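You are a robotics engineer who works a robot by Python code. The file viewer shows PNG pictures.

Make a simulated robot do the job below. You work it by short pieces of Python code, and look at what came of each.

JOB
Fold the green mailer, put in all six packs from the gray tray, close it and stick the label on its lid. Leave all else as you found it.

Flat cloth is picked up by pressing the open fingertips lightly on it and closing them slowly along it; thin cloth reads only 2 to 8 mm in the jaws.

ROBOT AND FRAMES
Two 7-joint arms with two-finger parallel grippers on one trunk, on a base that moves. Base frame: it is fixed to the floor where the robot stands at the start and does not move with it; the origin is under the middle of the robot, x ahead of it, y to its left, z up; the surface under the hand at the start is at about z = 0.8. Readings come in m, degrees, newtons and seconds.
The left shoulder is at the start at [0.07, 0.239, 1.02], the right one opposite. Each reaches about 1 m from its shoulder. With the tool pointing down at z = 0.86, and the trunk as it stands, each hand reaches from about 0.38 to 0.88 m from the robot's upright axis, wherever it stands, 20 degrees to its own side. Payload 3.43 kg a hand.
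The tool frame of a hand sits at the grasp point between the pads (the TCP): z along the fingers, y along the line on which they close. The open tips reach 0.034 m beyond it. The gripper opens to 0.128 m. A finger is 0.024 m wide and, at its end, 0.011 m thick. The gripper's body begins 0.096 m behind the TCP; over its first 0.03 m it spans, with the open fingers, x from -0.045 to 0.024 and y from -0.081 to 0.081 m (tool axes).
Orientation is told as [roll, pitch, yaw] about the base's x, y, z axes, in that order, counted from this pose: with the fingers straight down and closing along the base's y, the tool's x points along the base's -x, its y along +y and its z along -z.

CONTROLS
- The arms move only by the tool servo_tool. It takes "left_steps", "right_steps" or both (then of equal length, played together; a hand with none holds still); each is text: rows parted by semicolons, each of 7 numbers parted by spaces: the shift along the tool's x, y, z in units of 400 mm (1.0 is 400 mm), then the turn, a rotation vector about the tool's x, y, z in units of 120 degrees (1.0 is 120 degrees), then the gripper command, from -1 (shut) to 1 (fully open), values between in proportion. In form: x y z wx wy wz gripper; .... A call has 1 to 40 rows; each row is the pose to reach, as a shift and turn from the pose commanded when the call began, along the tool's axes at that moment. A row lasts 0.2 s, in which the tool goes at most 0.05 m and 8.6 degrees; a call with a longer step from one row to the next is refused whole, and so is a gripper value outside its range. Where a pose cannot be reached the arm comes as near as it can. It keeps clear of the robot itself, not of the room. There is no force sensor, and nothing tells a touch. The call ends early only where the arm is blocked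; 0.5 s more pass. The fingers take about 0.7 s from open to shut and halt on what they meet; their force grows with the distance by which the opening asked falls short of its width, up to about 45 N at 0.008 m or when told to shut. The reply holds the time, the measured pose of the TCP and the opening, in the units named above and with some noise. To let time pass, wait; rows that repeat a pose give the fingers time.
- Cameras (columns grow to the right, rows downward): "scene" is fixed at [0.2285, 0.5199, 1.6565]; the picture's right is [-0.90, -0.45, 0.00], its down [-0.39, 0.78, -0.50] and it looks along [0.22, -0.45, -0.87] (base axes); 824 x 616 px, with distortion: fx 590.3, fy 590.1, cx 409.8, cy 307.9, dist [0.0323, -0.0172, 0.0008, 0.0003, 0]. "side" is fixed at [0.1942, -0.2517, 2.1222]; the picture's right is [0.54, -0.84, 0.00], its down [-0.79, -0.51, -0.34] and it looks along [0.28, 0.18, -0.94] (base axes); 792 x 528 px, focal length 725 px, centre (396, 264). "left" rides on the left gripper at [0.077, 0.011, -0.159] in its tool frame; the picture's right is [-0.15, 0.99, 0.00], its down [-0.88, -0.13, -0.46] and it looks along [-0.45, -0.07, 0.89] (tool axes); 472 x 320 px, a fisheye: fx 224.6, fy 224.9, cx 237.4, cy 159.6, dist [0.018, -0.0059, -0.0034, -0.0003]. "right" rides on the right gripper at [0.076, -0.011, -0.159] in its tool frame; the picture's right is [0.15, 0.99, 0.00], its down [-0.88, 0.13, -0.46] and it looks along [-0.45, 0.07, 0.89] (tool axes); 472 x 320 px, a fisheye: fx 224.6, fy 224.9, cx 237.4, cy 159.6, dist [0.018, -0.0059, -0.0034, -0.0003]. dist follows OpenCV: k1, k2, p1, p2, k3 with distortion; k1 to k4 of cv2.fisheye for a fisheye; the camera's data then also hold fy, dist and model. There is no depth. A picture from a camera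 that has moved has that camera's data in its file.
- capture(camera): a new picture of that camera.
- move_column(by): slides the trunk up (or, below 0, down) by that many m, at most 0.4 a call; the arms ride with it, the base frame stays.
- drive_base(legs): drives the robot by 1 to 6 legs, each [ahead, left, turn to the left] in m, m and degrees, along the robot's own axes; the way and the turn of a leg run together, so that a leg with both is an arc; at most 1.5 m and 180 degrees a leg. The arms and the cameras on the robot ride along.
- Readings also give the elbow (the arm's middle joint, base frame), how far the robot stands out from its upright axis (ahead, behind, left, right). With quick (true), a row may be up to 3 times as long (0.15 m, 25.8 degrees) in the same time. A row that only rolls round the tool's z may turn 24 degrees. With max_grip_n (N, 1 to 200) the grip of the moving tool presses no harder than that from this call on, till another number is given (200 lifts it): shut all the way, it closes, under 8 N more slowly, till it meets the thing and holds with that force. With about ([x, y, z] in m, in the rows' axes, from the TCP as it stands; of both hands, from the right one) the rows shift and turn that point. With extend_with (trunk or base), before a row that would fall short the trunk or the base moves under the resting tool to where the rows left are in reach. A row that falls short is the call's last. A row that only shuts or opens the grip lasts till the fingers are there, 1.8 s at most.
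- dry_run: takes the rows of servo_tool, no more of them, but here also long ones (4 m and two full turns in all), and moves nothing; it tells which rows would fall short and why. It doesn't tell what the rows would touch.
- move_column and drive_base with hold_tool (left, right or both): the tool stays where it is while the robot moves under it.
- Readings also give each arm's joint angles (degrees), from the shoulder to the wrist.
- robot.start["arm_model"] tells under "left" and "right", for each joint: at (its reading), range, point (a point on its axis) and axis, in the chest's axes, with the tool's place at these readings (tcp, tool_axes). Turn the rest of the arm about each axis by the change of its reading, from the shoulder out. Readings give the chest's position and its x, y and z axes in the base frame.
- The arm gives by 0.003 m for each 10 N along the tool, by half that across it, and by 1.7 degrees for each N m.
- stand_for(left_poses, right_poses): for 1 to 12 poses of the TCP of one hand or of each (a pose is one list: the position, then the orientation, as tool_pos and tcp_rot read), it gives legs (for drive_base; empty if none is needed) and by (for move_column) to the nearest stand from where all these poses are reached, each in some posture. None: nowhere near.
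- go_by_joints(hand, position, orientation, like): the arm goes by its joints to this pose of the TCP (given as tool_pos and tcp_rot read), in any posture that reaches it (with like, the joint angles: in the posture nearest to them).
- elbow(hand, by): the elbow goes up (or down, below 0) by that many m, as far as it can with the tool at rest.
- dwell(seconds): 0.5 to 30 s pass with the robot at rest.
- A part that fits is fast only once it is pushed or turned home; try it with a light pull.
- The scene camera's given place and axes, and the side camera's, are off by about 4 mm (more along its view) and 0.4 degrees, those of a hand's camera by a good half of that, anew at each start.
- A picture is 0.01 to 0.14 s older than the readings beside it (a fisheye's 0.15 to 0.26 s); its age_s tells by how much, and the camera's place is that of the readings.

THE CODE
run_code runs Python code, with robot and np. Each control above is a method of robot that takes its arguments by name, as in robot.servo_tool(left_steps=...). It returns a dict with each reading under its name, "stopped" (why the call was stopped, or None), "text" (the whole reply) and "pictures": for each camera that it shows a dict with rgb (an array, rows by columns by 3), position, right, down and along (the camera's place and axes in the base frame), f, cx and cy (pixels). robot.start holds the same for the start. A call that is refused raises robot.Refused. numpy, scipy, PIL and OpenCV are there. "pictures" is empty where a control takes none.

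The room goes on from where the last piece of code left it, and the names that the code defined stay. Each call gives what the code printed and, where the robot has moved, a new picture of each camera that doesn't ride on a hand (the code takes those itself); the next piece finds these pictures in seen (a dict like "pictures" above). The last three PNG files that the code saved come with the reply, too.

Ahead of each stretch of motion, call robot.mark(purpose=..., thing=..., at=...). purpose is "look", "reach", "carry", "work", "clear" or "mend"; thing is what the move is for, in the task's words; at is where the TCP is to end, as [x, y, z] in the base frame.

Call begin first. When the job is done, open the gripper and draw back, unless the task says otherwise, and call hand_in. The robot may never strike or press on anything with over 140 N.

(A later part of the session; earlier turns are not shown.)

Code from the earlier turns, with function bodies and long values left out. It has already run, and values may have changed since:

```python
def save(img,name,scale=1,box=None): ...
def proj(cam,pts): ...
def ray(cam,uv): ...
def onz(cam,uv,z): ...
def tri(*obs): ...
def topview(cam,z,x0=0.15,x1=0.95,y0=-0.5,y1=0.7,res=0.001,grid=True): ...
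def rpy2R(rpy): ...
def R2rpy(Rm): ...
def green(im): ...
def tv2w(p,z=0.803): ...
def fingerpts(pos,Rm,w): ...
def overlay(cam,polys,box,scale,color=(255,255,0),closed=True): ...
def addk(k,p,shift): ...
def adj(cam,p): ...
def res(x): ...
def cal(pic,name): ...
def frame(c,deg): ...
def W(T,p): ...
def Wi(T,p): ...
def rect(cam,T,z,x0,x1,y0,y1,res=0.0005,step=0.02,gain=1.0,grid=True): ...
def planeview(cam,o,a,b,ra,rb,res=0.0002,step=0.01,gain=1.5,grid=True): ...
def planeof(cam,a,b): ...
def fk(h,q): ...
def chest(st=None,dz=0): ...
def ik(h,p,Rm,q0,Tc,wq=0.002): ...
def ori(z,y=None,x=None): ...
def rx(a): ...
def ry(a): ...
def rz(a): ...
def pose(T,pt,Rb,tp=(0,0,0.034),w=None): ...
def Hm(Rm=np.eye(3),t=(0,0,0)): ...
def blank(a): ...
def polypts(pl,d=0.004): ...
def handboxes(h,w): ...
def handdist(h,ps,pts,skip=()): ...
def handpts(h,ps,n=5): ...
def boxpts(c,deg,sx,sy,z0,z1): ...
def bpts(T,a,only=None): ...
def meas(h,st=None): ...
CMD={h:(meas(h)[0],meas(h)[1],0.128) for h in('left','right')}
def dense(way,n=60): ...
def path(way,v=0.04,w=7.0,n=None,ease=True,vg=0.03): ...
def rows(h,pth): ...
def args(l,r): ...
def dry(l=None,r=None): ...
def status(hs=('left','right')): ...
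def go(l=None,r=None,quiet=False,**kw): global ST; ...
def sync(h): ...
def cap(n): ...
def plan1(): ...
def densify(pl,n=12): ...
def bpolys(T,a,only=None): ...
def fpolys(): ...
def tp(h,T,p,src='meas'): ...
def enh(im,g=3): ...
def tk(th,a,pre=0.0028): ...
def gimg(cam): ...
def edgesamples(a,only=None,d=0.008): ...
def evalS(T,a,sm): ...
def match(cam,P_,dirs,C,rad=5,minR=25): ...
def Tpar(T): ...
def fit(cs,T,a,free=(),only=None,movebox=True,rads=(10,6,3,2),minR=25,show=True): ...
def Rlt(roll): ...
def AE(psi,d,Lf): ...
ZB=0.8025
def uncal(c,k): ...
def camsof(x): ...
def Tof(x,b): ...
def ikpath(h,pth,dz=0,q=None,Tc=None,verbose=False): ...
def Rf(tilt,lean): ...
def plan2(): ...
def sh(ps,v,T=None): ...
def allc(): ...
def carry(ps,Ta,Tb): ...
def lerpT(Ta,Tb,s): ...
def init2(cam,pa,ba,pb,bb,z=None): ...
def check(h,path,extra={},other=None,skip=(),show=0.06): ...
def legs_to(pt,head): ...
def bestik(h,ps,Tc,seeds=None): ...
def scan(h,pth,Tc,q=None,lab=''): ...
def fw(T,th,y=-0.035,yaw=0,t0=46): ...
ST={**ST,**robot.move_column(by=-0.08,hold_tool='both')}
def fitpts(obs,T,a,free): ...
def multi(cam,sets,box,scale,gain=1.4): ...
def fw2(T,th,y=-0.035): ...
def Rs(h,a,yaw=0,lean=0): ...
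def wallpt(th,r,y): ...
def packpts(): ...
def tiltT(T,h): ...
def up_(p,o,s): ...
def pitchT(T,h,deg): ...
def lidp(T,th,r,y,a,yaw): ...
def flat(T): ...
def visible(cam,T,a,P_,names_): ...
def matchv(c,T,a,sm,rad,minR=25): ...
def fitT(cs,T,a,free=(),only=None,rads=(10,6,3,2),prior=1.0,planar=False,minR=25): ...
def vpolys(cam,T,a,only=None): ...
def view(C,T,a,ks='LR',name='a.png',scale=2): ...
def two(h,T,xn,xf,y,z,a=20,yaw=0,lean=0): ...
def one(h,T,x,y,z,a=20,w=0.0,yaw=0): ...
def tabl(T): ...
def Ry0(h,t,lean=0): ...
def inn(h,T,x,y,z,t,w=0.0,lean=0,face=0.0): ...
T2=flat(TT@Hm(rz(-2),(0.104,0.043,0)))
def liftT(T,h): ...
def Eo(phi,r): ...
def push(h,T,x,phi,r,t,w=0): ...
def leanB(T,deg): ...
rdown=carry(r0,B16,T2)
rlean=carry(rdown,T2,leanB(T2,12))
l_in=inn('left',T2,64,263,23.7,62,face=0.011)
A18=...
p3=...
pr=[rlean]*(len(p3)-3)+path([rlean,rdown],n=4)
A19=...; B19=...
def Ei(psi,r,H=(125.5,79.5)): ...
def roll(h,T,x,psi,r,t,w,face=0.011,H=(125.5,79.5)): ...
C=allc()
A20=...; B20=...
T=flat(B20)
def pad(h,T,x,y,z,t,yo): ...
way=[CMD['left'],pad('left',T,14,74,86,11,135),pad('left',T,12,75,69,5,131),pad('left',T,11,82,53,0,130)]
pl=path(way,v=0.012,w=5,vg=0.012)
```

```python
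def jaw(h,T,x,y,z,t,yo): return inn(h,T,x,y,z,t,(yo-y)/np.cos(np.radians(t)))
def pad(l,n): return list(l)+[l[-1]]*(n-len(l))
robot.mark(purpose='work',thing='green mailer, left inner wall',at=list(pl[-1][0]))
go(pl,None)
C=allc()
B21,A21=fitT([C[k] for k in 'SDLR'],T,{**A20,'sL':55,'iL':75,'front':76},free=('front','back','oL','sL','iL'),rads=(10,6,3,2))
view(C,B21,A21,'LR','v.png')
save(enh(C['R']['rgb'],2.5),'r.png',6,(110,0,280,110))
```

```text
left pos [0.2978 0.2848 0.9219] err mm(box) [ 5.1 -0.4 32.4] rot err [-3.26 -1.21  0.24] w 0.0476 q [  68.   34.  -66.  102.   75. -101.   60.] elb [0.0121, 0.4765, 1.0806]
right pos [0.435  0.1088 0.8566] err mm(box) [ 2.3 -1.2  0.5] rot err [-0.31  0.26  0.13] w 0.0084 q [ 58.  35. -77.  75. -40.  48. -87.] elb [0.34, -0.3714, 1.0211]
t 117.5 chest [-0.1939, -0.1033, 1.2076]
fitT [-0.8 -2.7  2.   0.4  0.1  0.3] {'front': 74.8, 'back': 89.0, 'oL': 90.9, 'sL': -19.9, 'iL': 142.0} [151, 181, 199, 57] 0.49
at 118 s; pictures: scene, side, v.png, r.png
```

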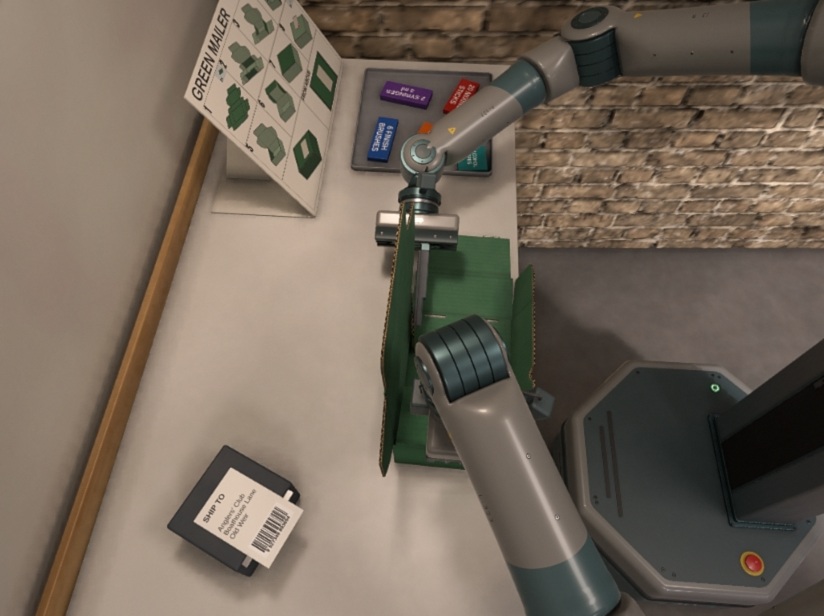

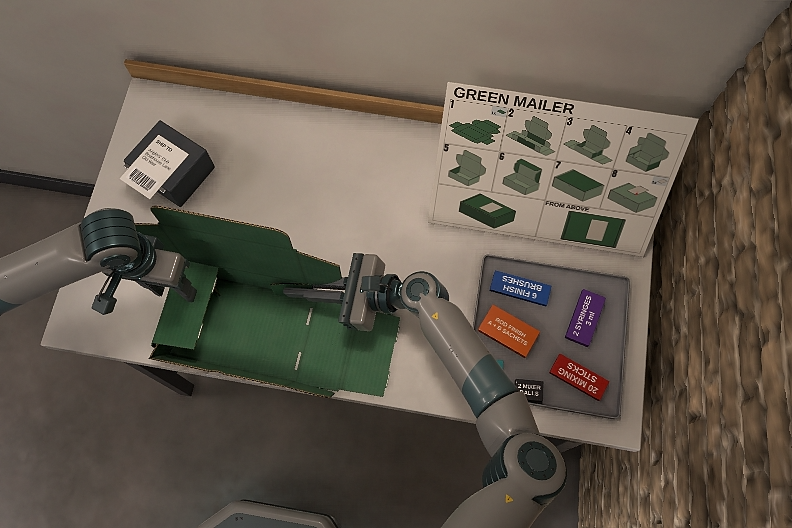

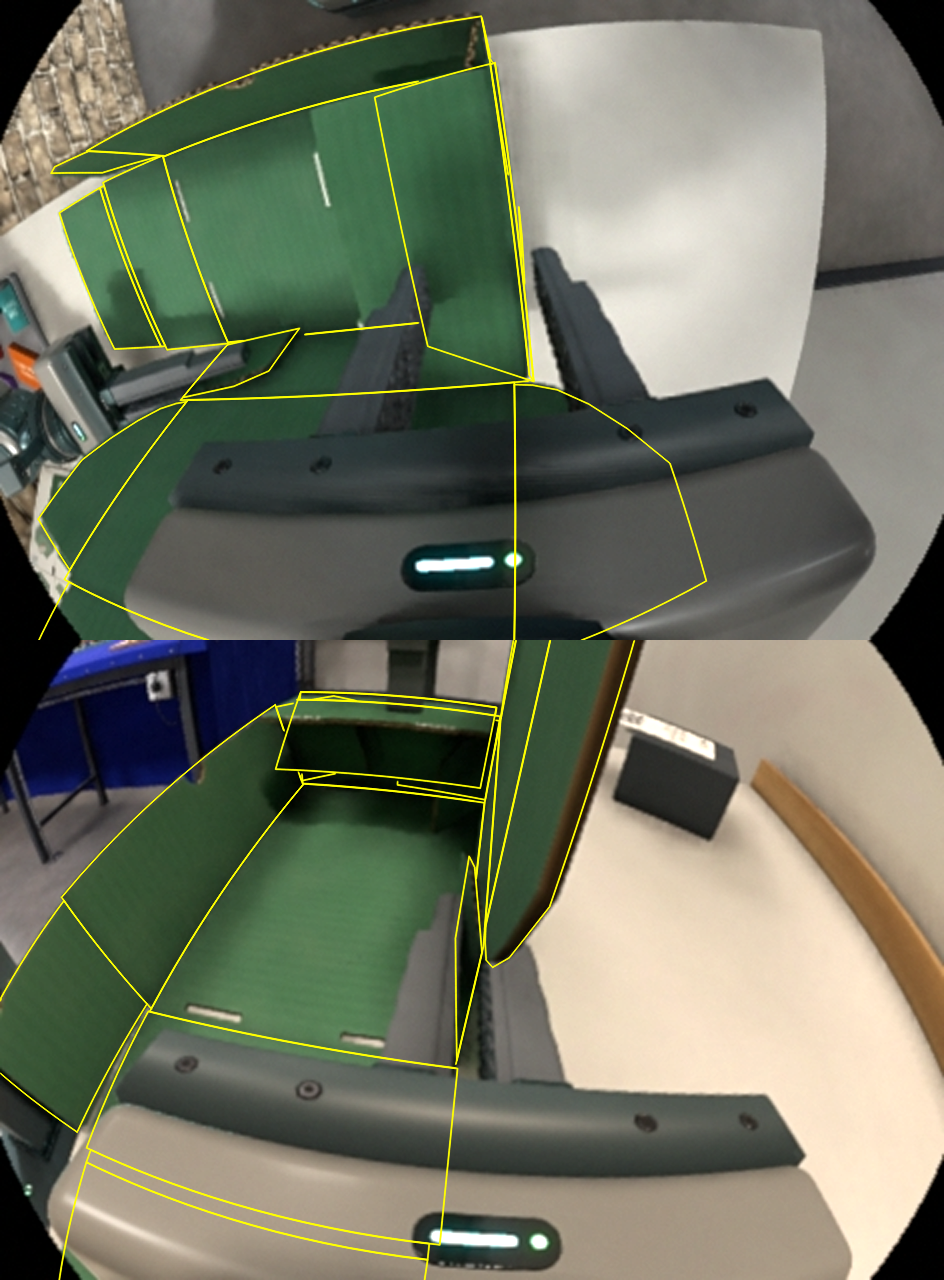

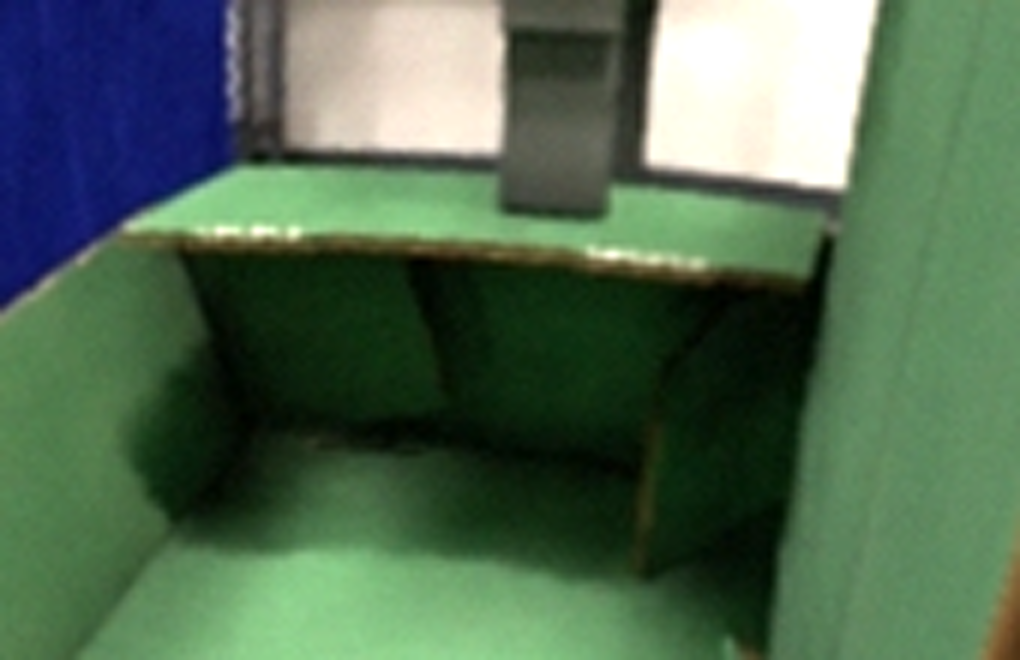

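```python
Cj=C
def gam(im,g=0.5,k=1.3): return (np.clip((im/255.)**g*k,0,1)*255).astype(np.uint8)
acc=np.mean([cap('right')['rgb'].astype(float) for _ in range(6)],0)
save(gam(acc),'r.png',8,(130,10,270,110))
accL=np.mean([cap('left')['rgb'].astype(float) for _ in range(4)],0)
save(gam(accL,0.6,1.2),'l.png',5,(120,0,320,220))
accD=np.mean([cap('side')['rgb'].astype(float) for _ in range(4)],0)
save(gam(accD,0.6,1.2),'d.png',8,(130,240,260,380))
print(tp('left',T,(0,-0.0238,.034)),tp('left',T,(0,0.0238,.034)))
status()
```

```text
[16.9 79.7 86.8] [ 16.7 127.3  84.1]
left pos [0.2978 0.2848 0.9219] err mm(box) [ 5.1 -0.4 32.4] rot err [-3.26 -1.21  0.24] w 0.0476 q [  68.   34.  -66.  102.   75. -101.   60.] elb [0.0121, 0.4765, 1.0806]
right pos [0.435  0.1088 0.8566] err mm(box) [ 2.3 -1.2  0.5] rot err [-0.31  0.26  0.13] w 0.0084 q [ 58.  35. -77.  75. -40.  48. -87.] elb [0.34, -0.3714, 1.0211]
t 117.5 chest [-0.1939, -0.1033, 1.2076]
at 118 s; pictures: r.png, l.png, d.png
```

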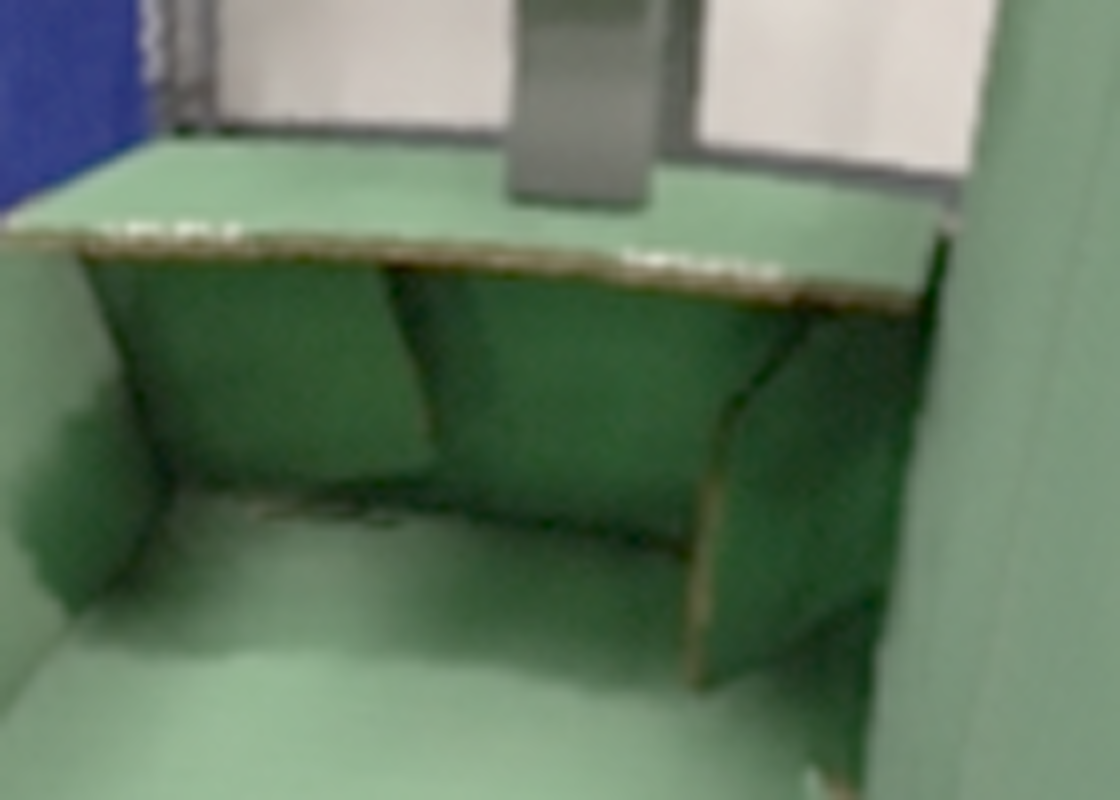

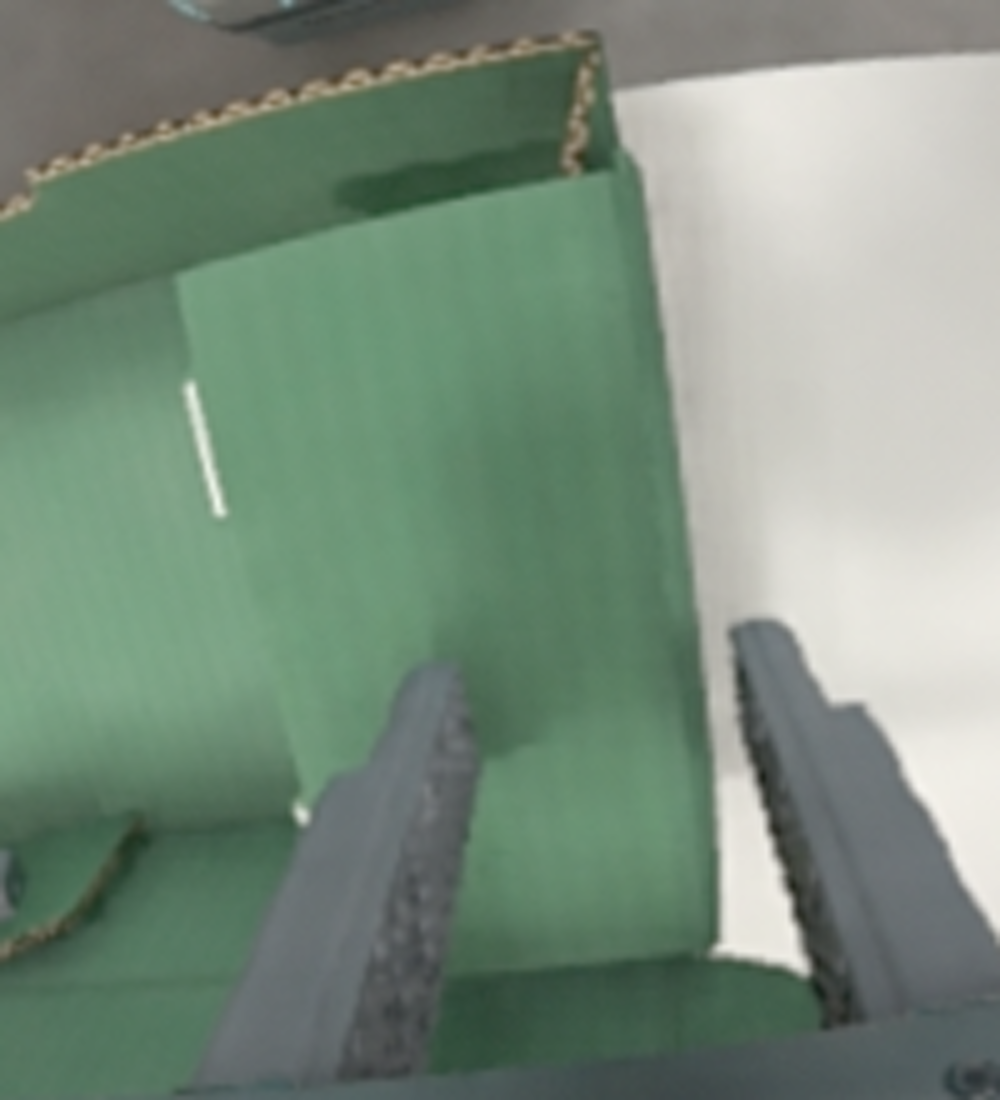

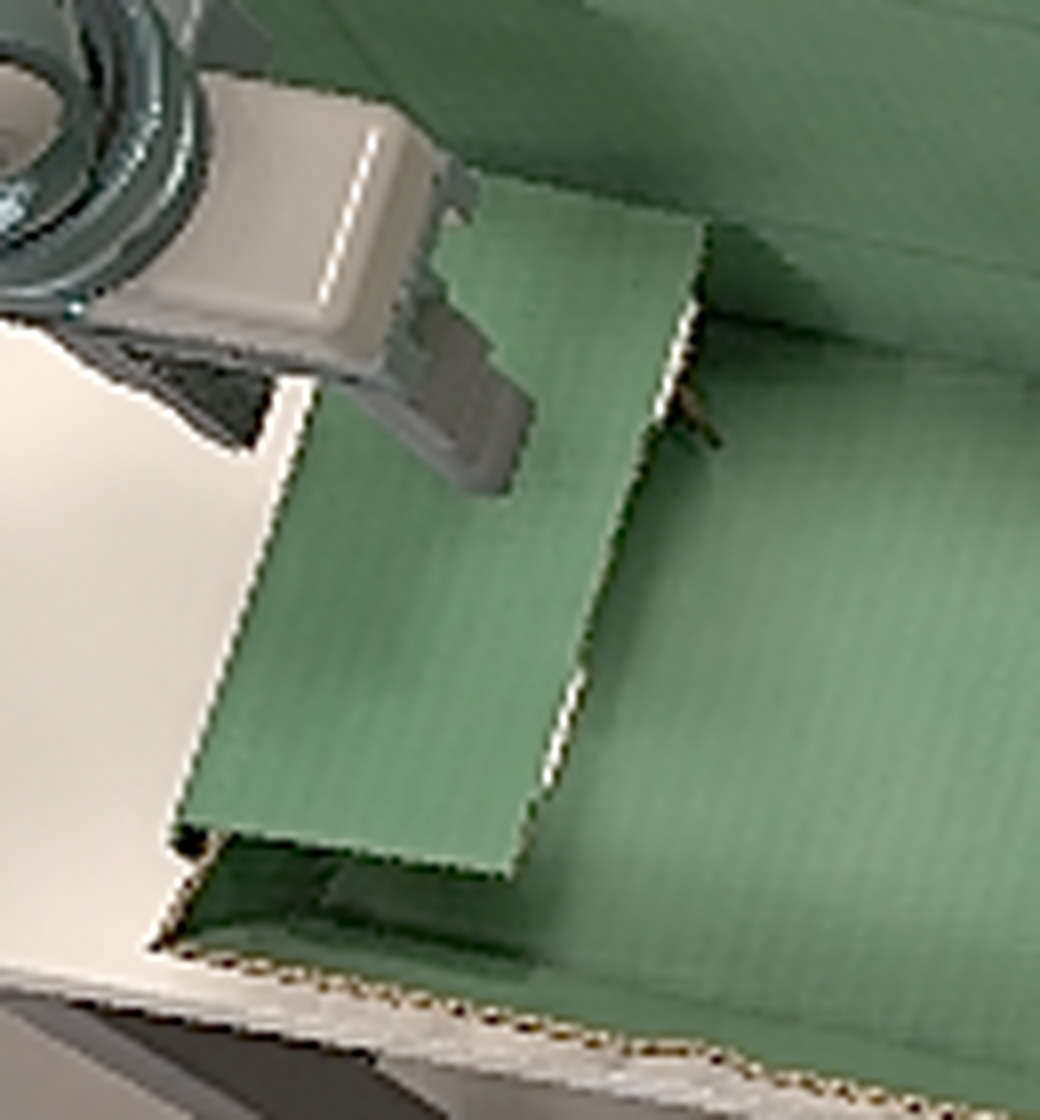

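```python
way=[CMD['left'],jaw('left',T,13,80,86,2,128),jaw('left',T,13,77,93,8,144)]
pl=path(way,v=0.02,w=5,vg=0.015)
print(len(pl))
robot.mark(purpose='mend',thing='green mailer, left inner wall',at=list(pl[-1][0]))
go(pl,None)
C=allc()
B22,A22=fitT([C[k] for k in 'SDLR'],T,{**A20,'sL':35,'iL':48,'front':74},free=('front','back','oL','sL','iL'),rads=(10,6,3,2))
def avg(n,k=5): return np.mean([cap(n)['rgb'].astype(float) for _ in range(k)],0)
save(gam(avg('right')),'r.png',8,(130,10,270,110))
save(gam(avg('left',3),0.6,1.2),'l.png',5,(120,0,320,220))
save(gam(avg('side',3),0.6,1.2),'d.png',8,(130,240,260,380))
def tips(h,T): w=ST[h+'_grip_width']/2;s=1 if h=='left' else -1;print('inner pad tip',tp(h,T,(0,-s*w,.034)),'outer',tp(h,T,(0,s*w,.034)))
tips('left',T)
```

```text
5
left pos [0.2932 0.294  0.9254] err mm(box) [2.1 0.5 0.9] rot err [-0.4   0.09 -0.03] w 0.0677 q [ 69.  38. -66. 103.  80. -96.  58.] elb [-0.0051, 0.4943, 1.0916]
right pos [0.4342 0.1108 0.8569] err mm(box) [2.2 0.9 0.8] rot err [-0.21  0.13  0.16] w 0.0084 q [ 58.  36. -77.  77. -41.  47. -87.] elb [0.3423, -0.3779, 1.0202]
t 119.6 chest [-0.1904, -0.1001, 1.2075]
fitT [-0.  -0.7 -0.4 -0.3 -0.1  0.2] {'front': 75.2, 'back': 89.1, 'oL': 87.2, 'sL': 207.9, 'iL': -131.2} [132, 182, 166, 66] 0.38
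inner pad tip [15.  77.2 94.2] outer [ 15.  144.2  84.3]
at 120 s; pictures: scene, side, r.png, l.png, d.png
```

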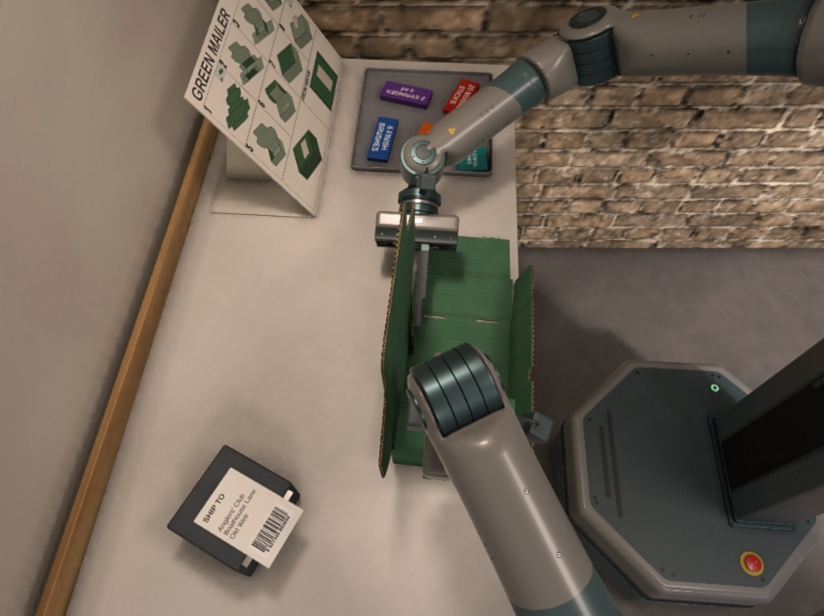

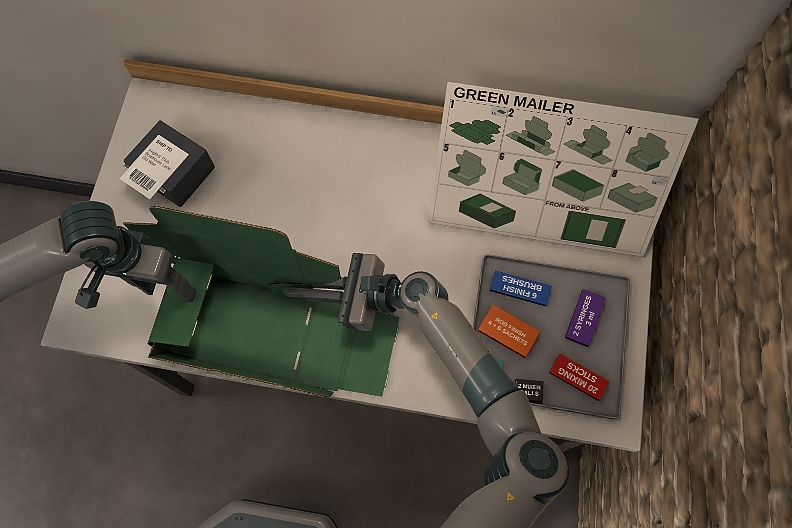

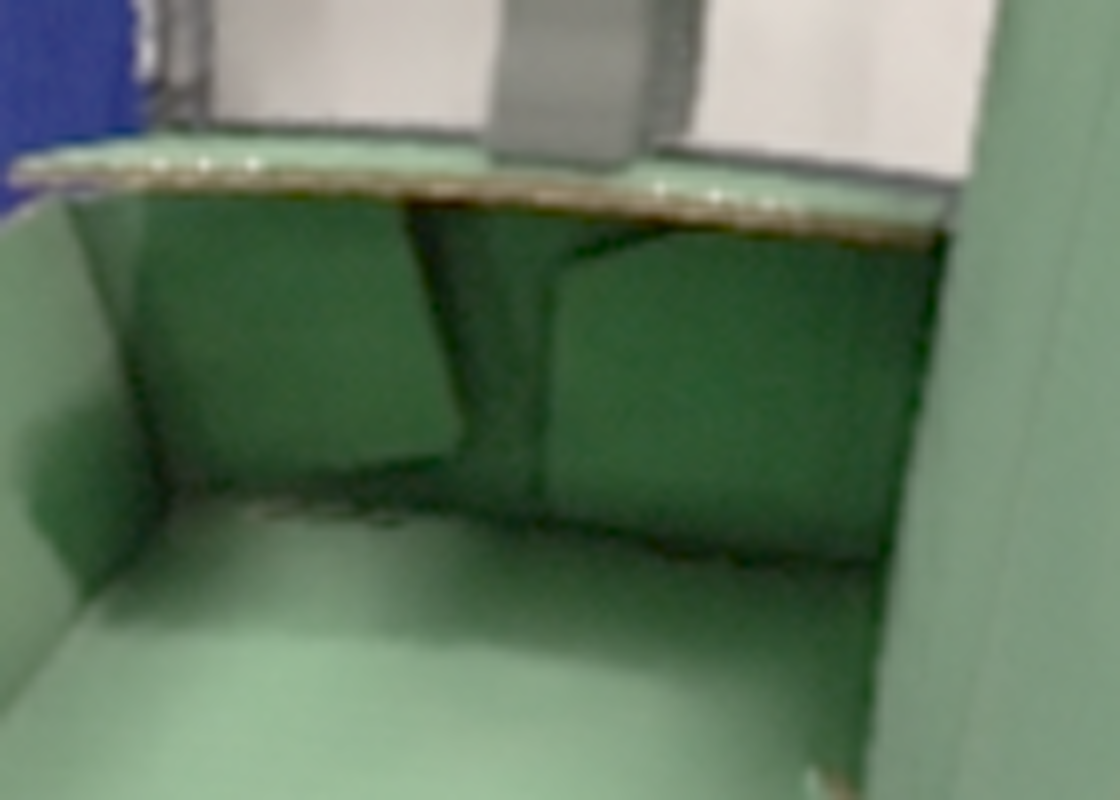

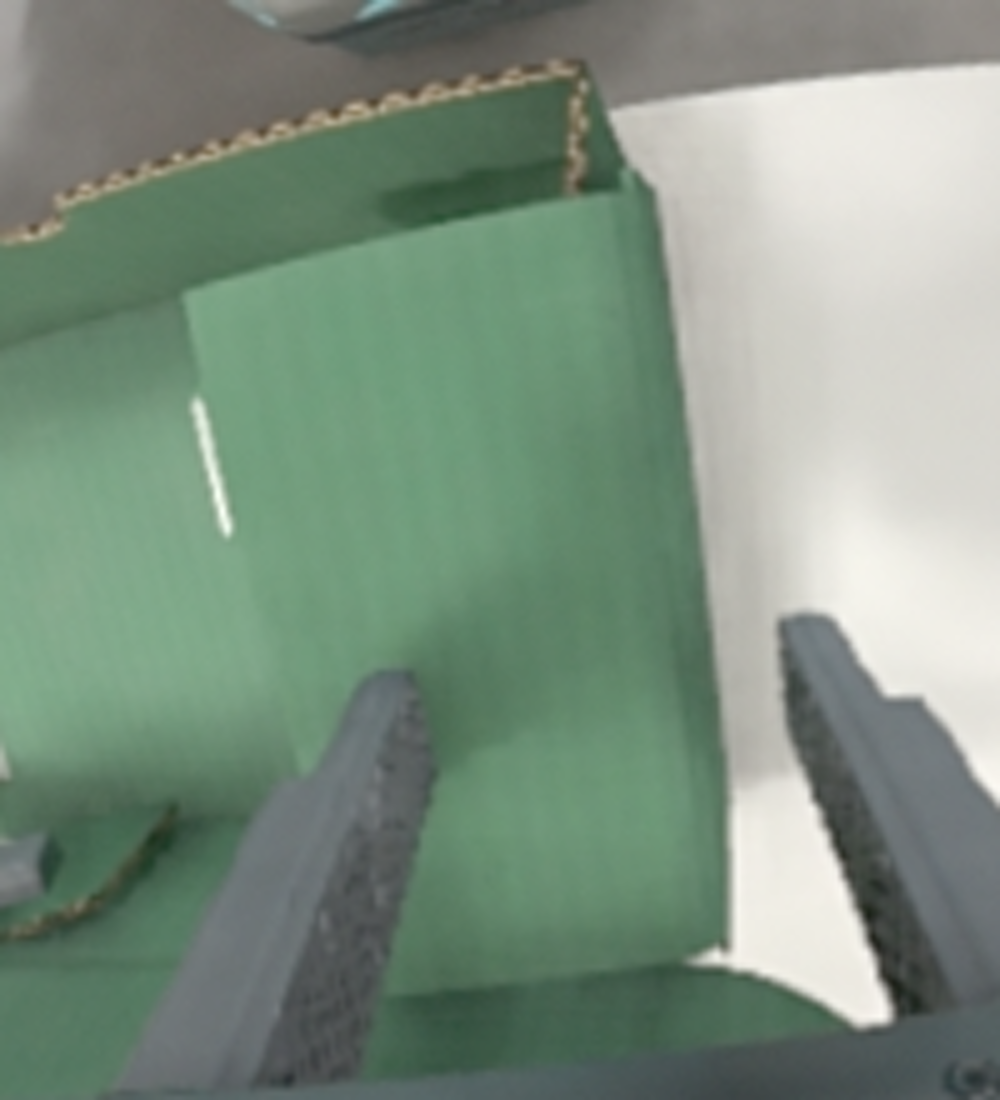

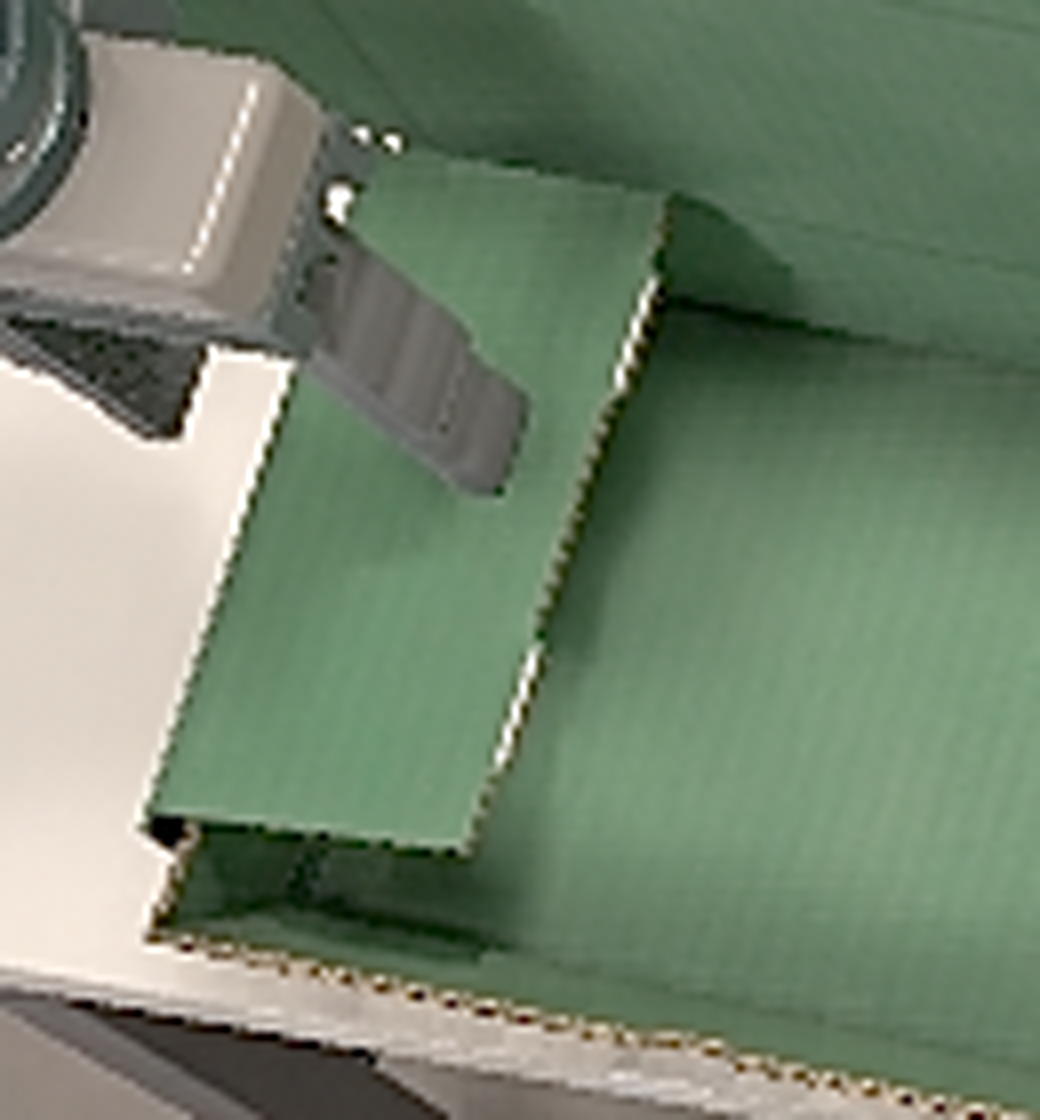

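```python
way=[CMD['left'],jaw('left',T,11,76.5,84,9,144),jaw('left',T,11,78,74,8,141)]
pl=path(way,v=0.009,w=5,vg=0.015)
print(len(pl))
robot.mark(purpose='work',thing='green mailer, left inner wall',at=list(pl[-1][0]))
go(pl,None)
tips('left',T)
save(gam(avg('right')),'r.png',8,(130,10,270,110))
save(gam(avg('left',3),0.6,1.2),'l.png',5,(120,0,320,220))
save(gam(avg('side',3),0.6,1.2),'d.png',8,(130,240,260,380))
```

```text
4
left pos [0.2929 0.29   0.9184] err mm(box) [ 2.4 -2.1 12.7] rot err [-2.38 -0.77  0.16] w 0.0644 q [ 67.  38. -66. 103.  80. -94.  58.] elb [-0.0142, 0.4963, 1.0809]
right pos [0.4325 0.1102 0.8558] err mm(box) [ 0.4  0.9 -0.3] rot err [-0.3   0.05  0.27] w 0.0084 q [ 58.  35. -77.  76. -41.  47. -87.] elb [0.3409, -0.3752, 1.0209]
t 120.8 chest [-0.192, -0.102, 1.2069]
inner pad tip [13.8 74.3 88.3] outer [ 13.8 137.6  76.6]
at 121 s; pictures: scene, side, r.png, l.png, d.png
```

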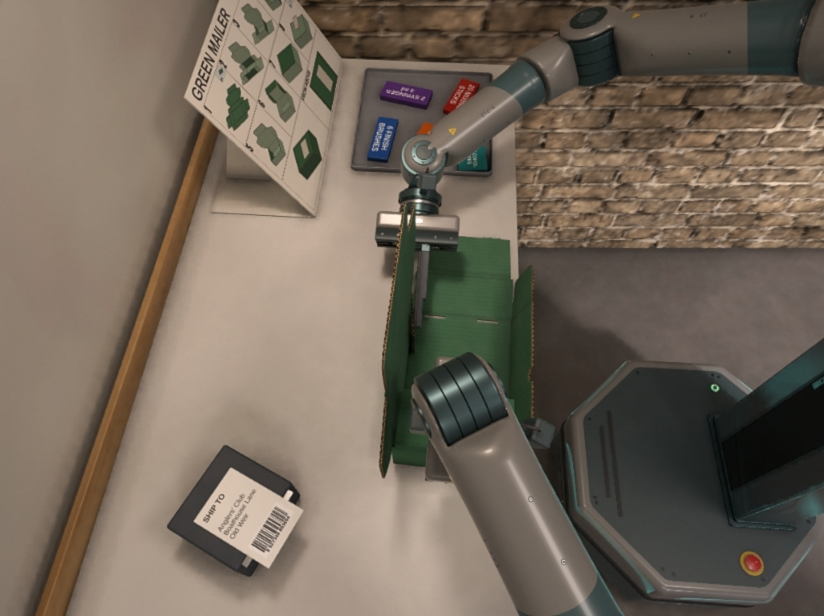

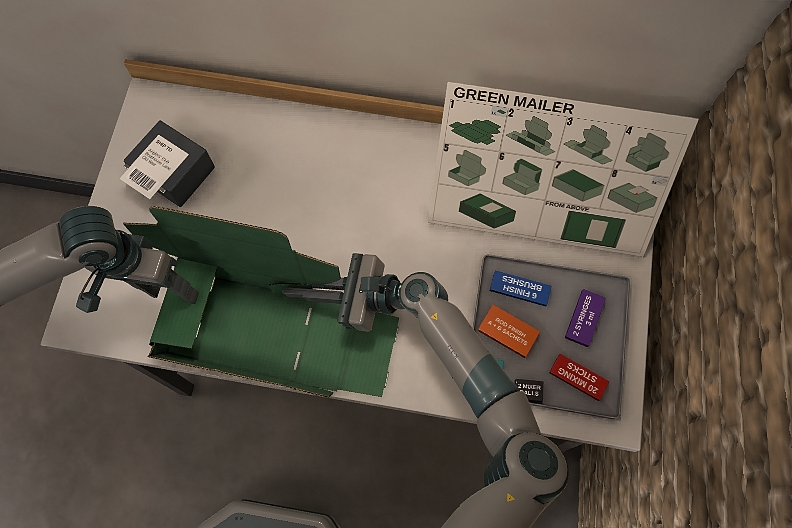

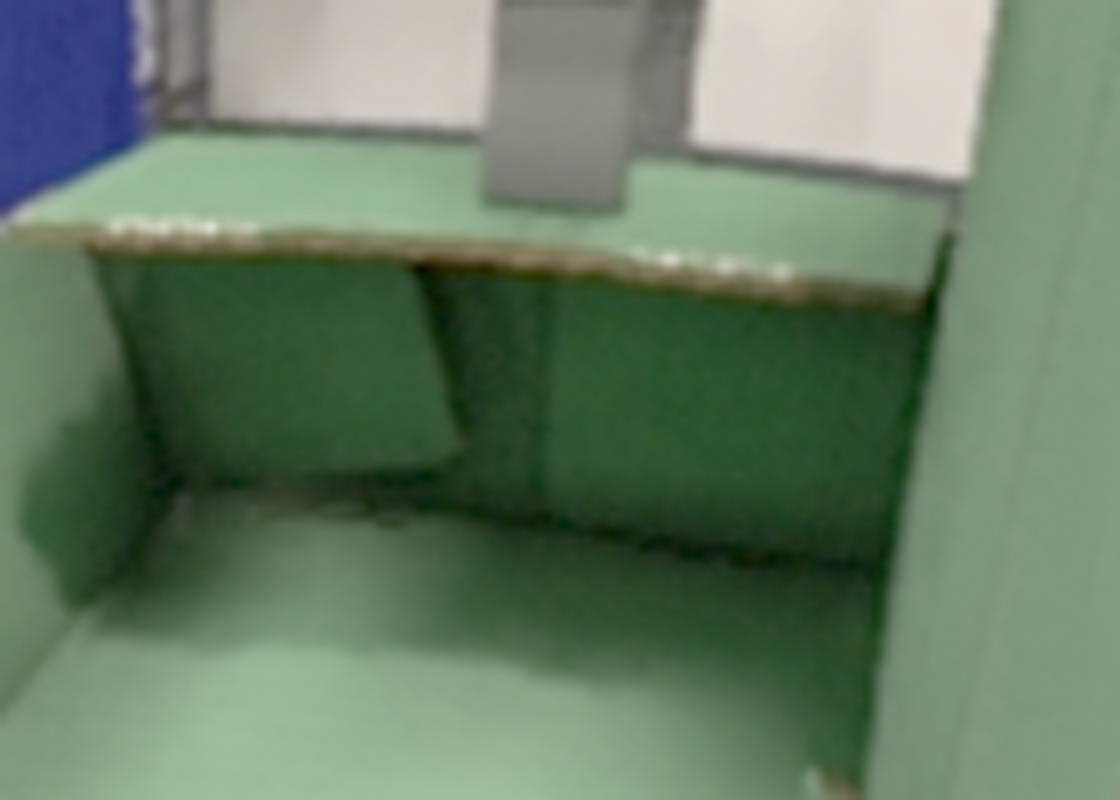

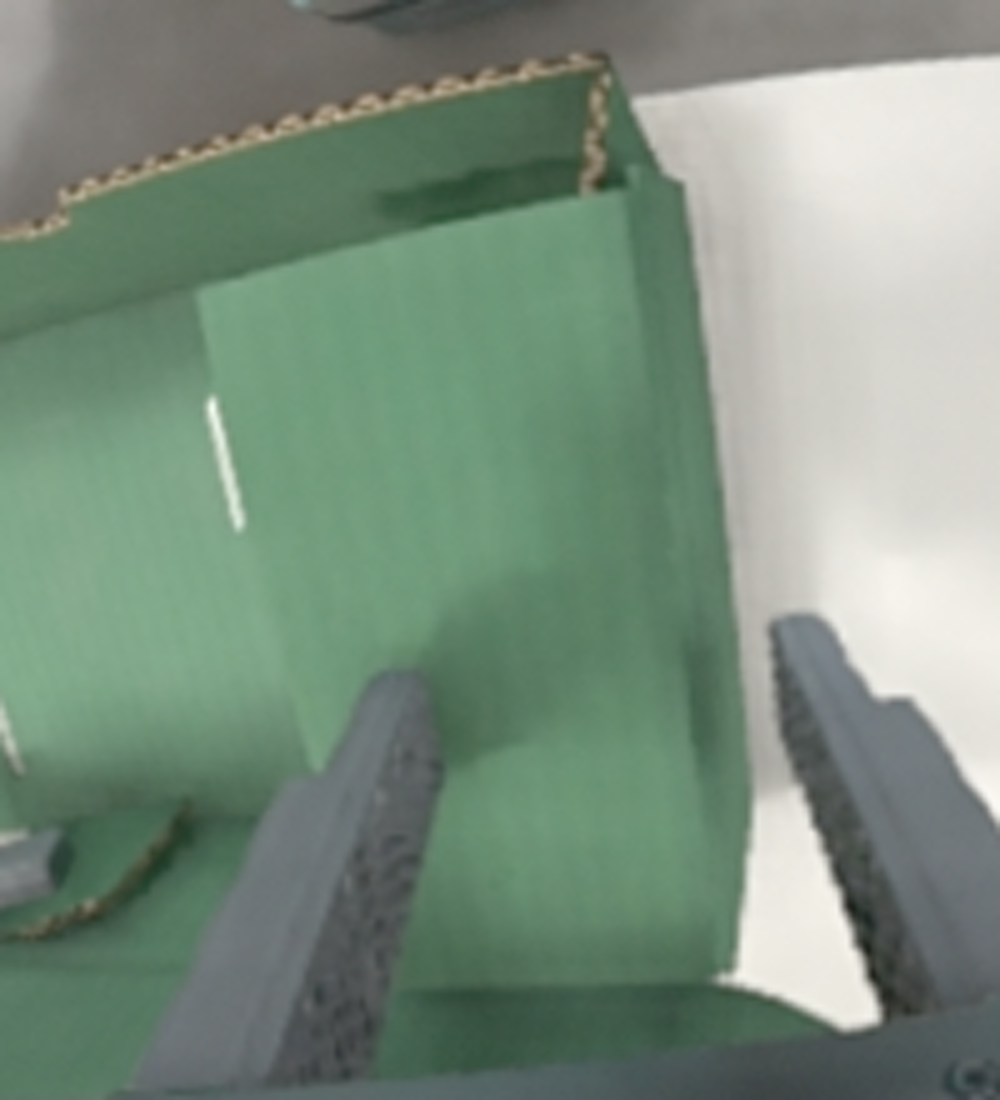

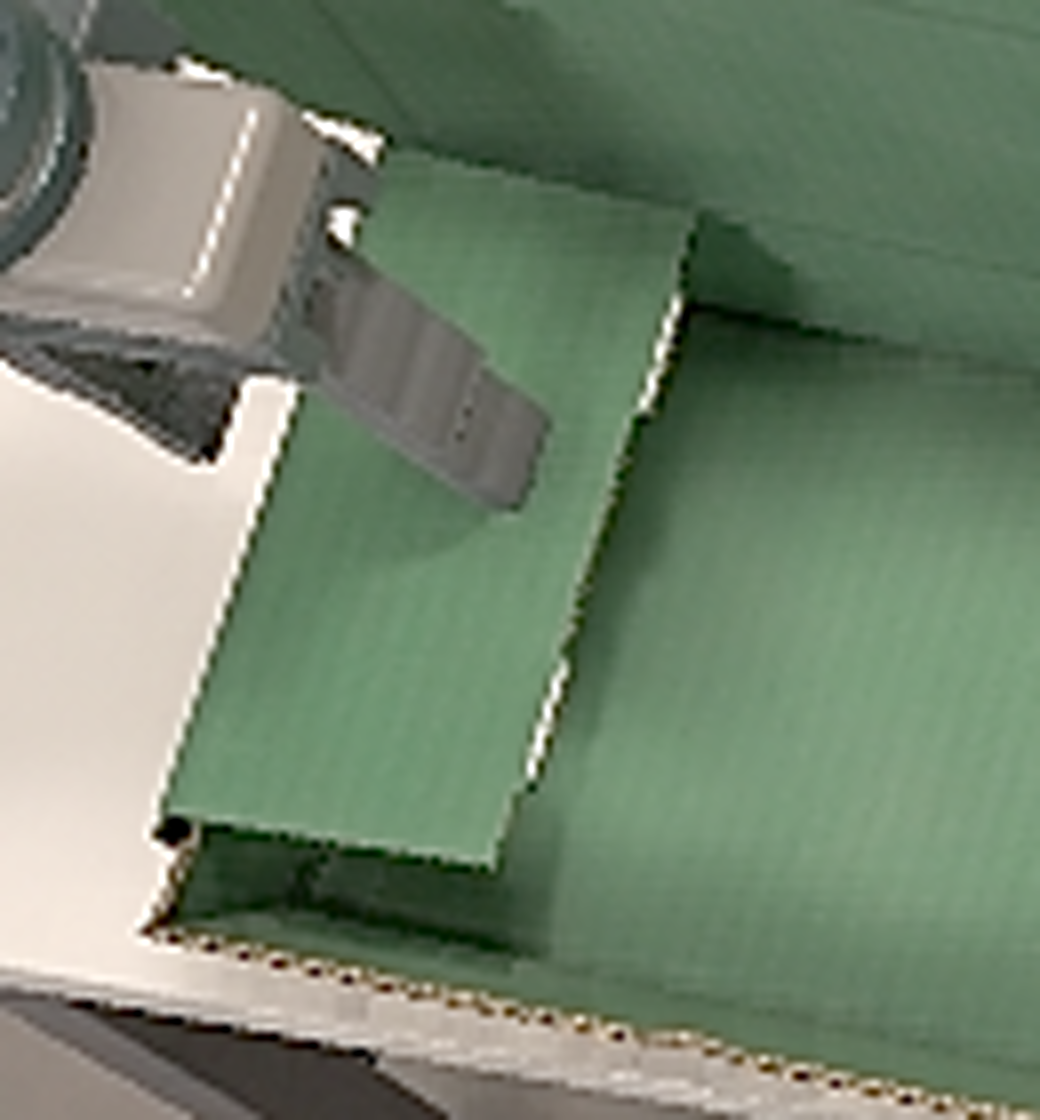

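```python
def dg(h,T,x,y,z,t,al,w):
    s=1 if h=='left' else -1
    return pose(T,(x/1000,s*y/1000,z/1000),rz(s*al)@Ry0(h,t),(0,-s*w/2000,0.034),w/1000)
def dgn(h,T,tau,y,z,t,no):
    x=np.sqrt(2)*tau-y;return dg(h,T,x,y,z,t,45,((x-y)/np.sqrt(2)-no)/np.cos(np.radians(t)))
way=[CMD['left'],dg('left',T,9,79,91,13,0,60),dg('left',T,-12,81,94,19,2,59),dg('left',T,-38,81,94,19,12,66),dg('left',T,-44,80,94,18,30,84),dg('left',T,-45,79,94,17,45,90)]
pl=path(way,v=0.022,w=7,vg=0.015)
way2=[way[-1],dgn('left',T,28,77,93,16,-151)]
pl2=path(way2,v=0.012,vg=0.008)
way3=[way2[-1],dgn('left',T,29,75.5,84,12,-151),dgn('left',T,29,75.5,73,8,-151),dgn('left',T,29,77.5,58,3,-151),dgn('left',T,29,85,43,0,-151),dgn('left',T,29,99,34,0,-150.5)]
pl3=path(way3,v=0.012,vg=0.01)
print(len(pl),len(pl2),len(pl3))
a_={**A20,'back':91,'front':75,'oL':87,'feL':90}
check('left',pl,bpts(T,a_,only=['lid','flL','back','tuck','front','feL','oL']),other=[CMD['right']])
for p in pl: print(np.round(Wi(T,p[0]+p[1]@np.array([0,-p[2]/2,.034]))*1000),np.round(Wi(T,p[0]+p[1]@np.array([.012,p[2]/2,.034]))*1000))
ikpath('left',pl+pl2+pl3)
print(robot.dry_run(**args(pl+pl2+pl3,None))['text'])
```

```text
10 4 7
left {'front': (0.0161, 'f+', 8), 'back': (0.0588, 'f-', 0), 'lid': (0.0224, 'body', 0), 'tuck': (0.0163, 'wrist', 0), 'feL': (0.0137, 'f+', 2), 'flL': (0.0226, 'body', 0), 'oL': (0.0067, 'f+', 1)}
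[10. 79. 87.] [ -2. 139.  75.]
[-2. 80. 93.] [-15. 136.  76.]
[-20.  82.  94.] [-36. 137.  74.]
[-35.  81.  94.] [-57. 139.  73.]
[-42.  81.  94.] [-72. 141.  71.]
[-44.  80.  94.] [-83. 143.  69.]
[-44.  80.  94.] [-93. 143.  68.]
[-44.  80.  94.] [-103.  140.   68.]
[-45.  79.  94.] [-111.  134.   68.]
[-45.  79.  94.] [-114.  131.   68.]
left dz 0 err 0.0 margins [103.  60.  79.  15.  80.  12.  57.] elbow zmin 1.045 last q [  61.   38.  -68.  116.   71. -102.  114.]
every row is in reach
at 121 s; pictures: scene, side
```

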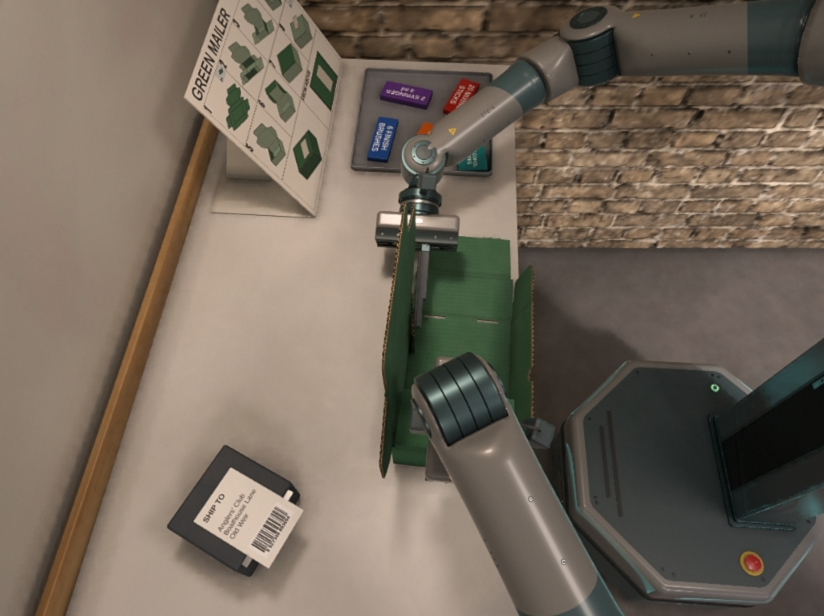

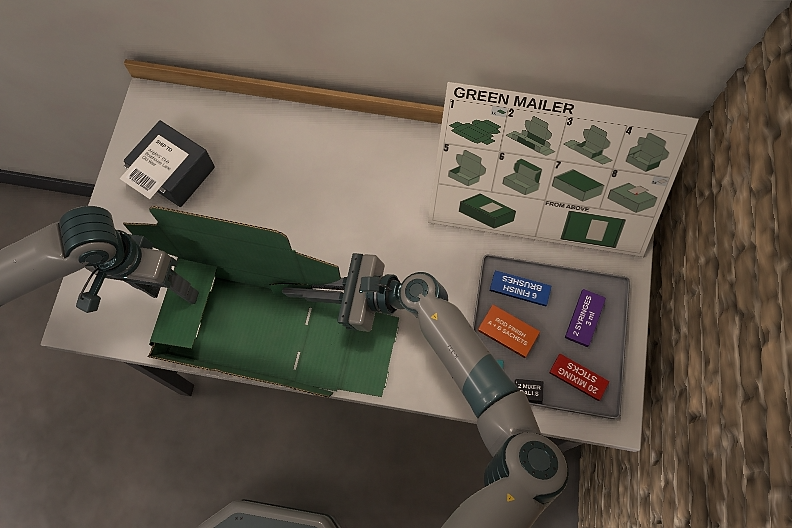

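```python
robot.mark(purpose='mend',thing='green mailer, left front corner',at=list(pl[-1][0]))
go(pl,None)
tips('left',T)
C=allc()
B23,A23=fitT([C[k] for k in 'SDLR'],T,{**A20,'sL':35,'iL':48,'front':74,'oL':86},free=('front','oL','iL','feL'),rads=(10,6,3,2))
view(C,B23,A23,'LR','v.png')
save(gam(avg('side',3),0.6,1.2),'d.png',7,(100,260,260,400))
```

```text
left pos [0.2003 0.2612 0.9165] err mm(box) [-1.   1.6  0.6] rot err [-0.21 -0.22 -0.03] w 0.0892 q [ 58.  48. -61. 130.  68. -91. 116.] elb [-0.0937, 0.5241, 1.0608]
right pos [0.434  0.1092 0.856 ] err mm(box) [ 1.5 -0.5 -0.1] rot err [0.1  0.11 0.06] w 0.0084 q [ 58.  36. -76.  76. -40.  47. -88.] elb [0.3384, -0.3769, 1.0224]
t 123.6 chest [-0.1919, -0.1014, 1.209]
inner pad tip [-46.2  80.8  94.8] outer [-106.4  141.    68.3]
fitT [-0.2  1.   0.4  0.5  0.5 -0.1] {'front': 75.5, 'oL': 85.7, 'iL': 46.2, 'feL': 82.3} [167, 219, 177, 60] 0.45
at 124 s; pictures: scene, side, v.png, d.png
```

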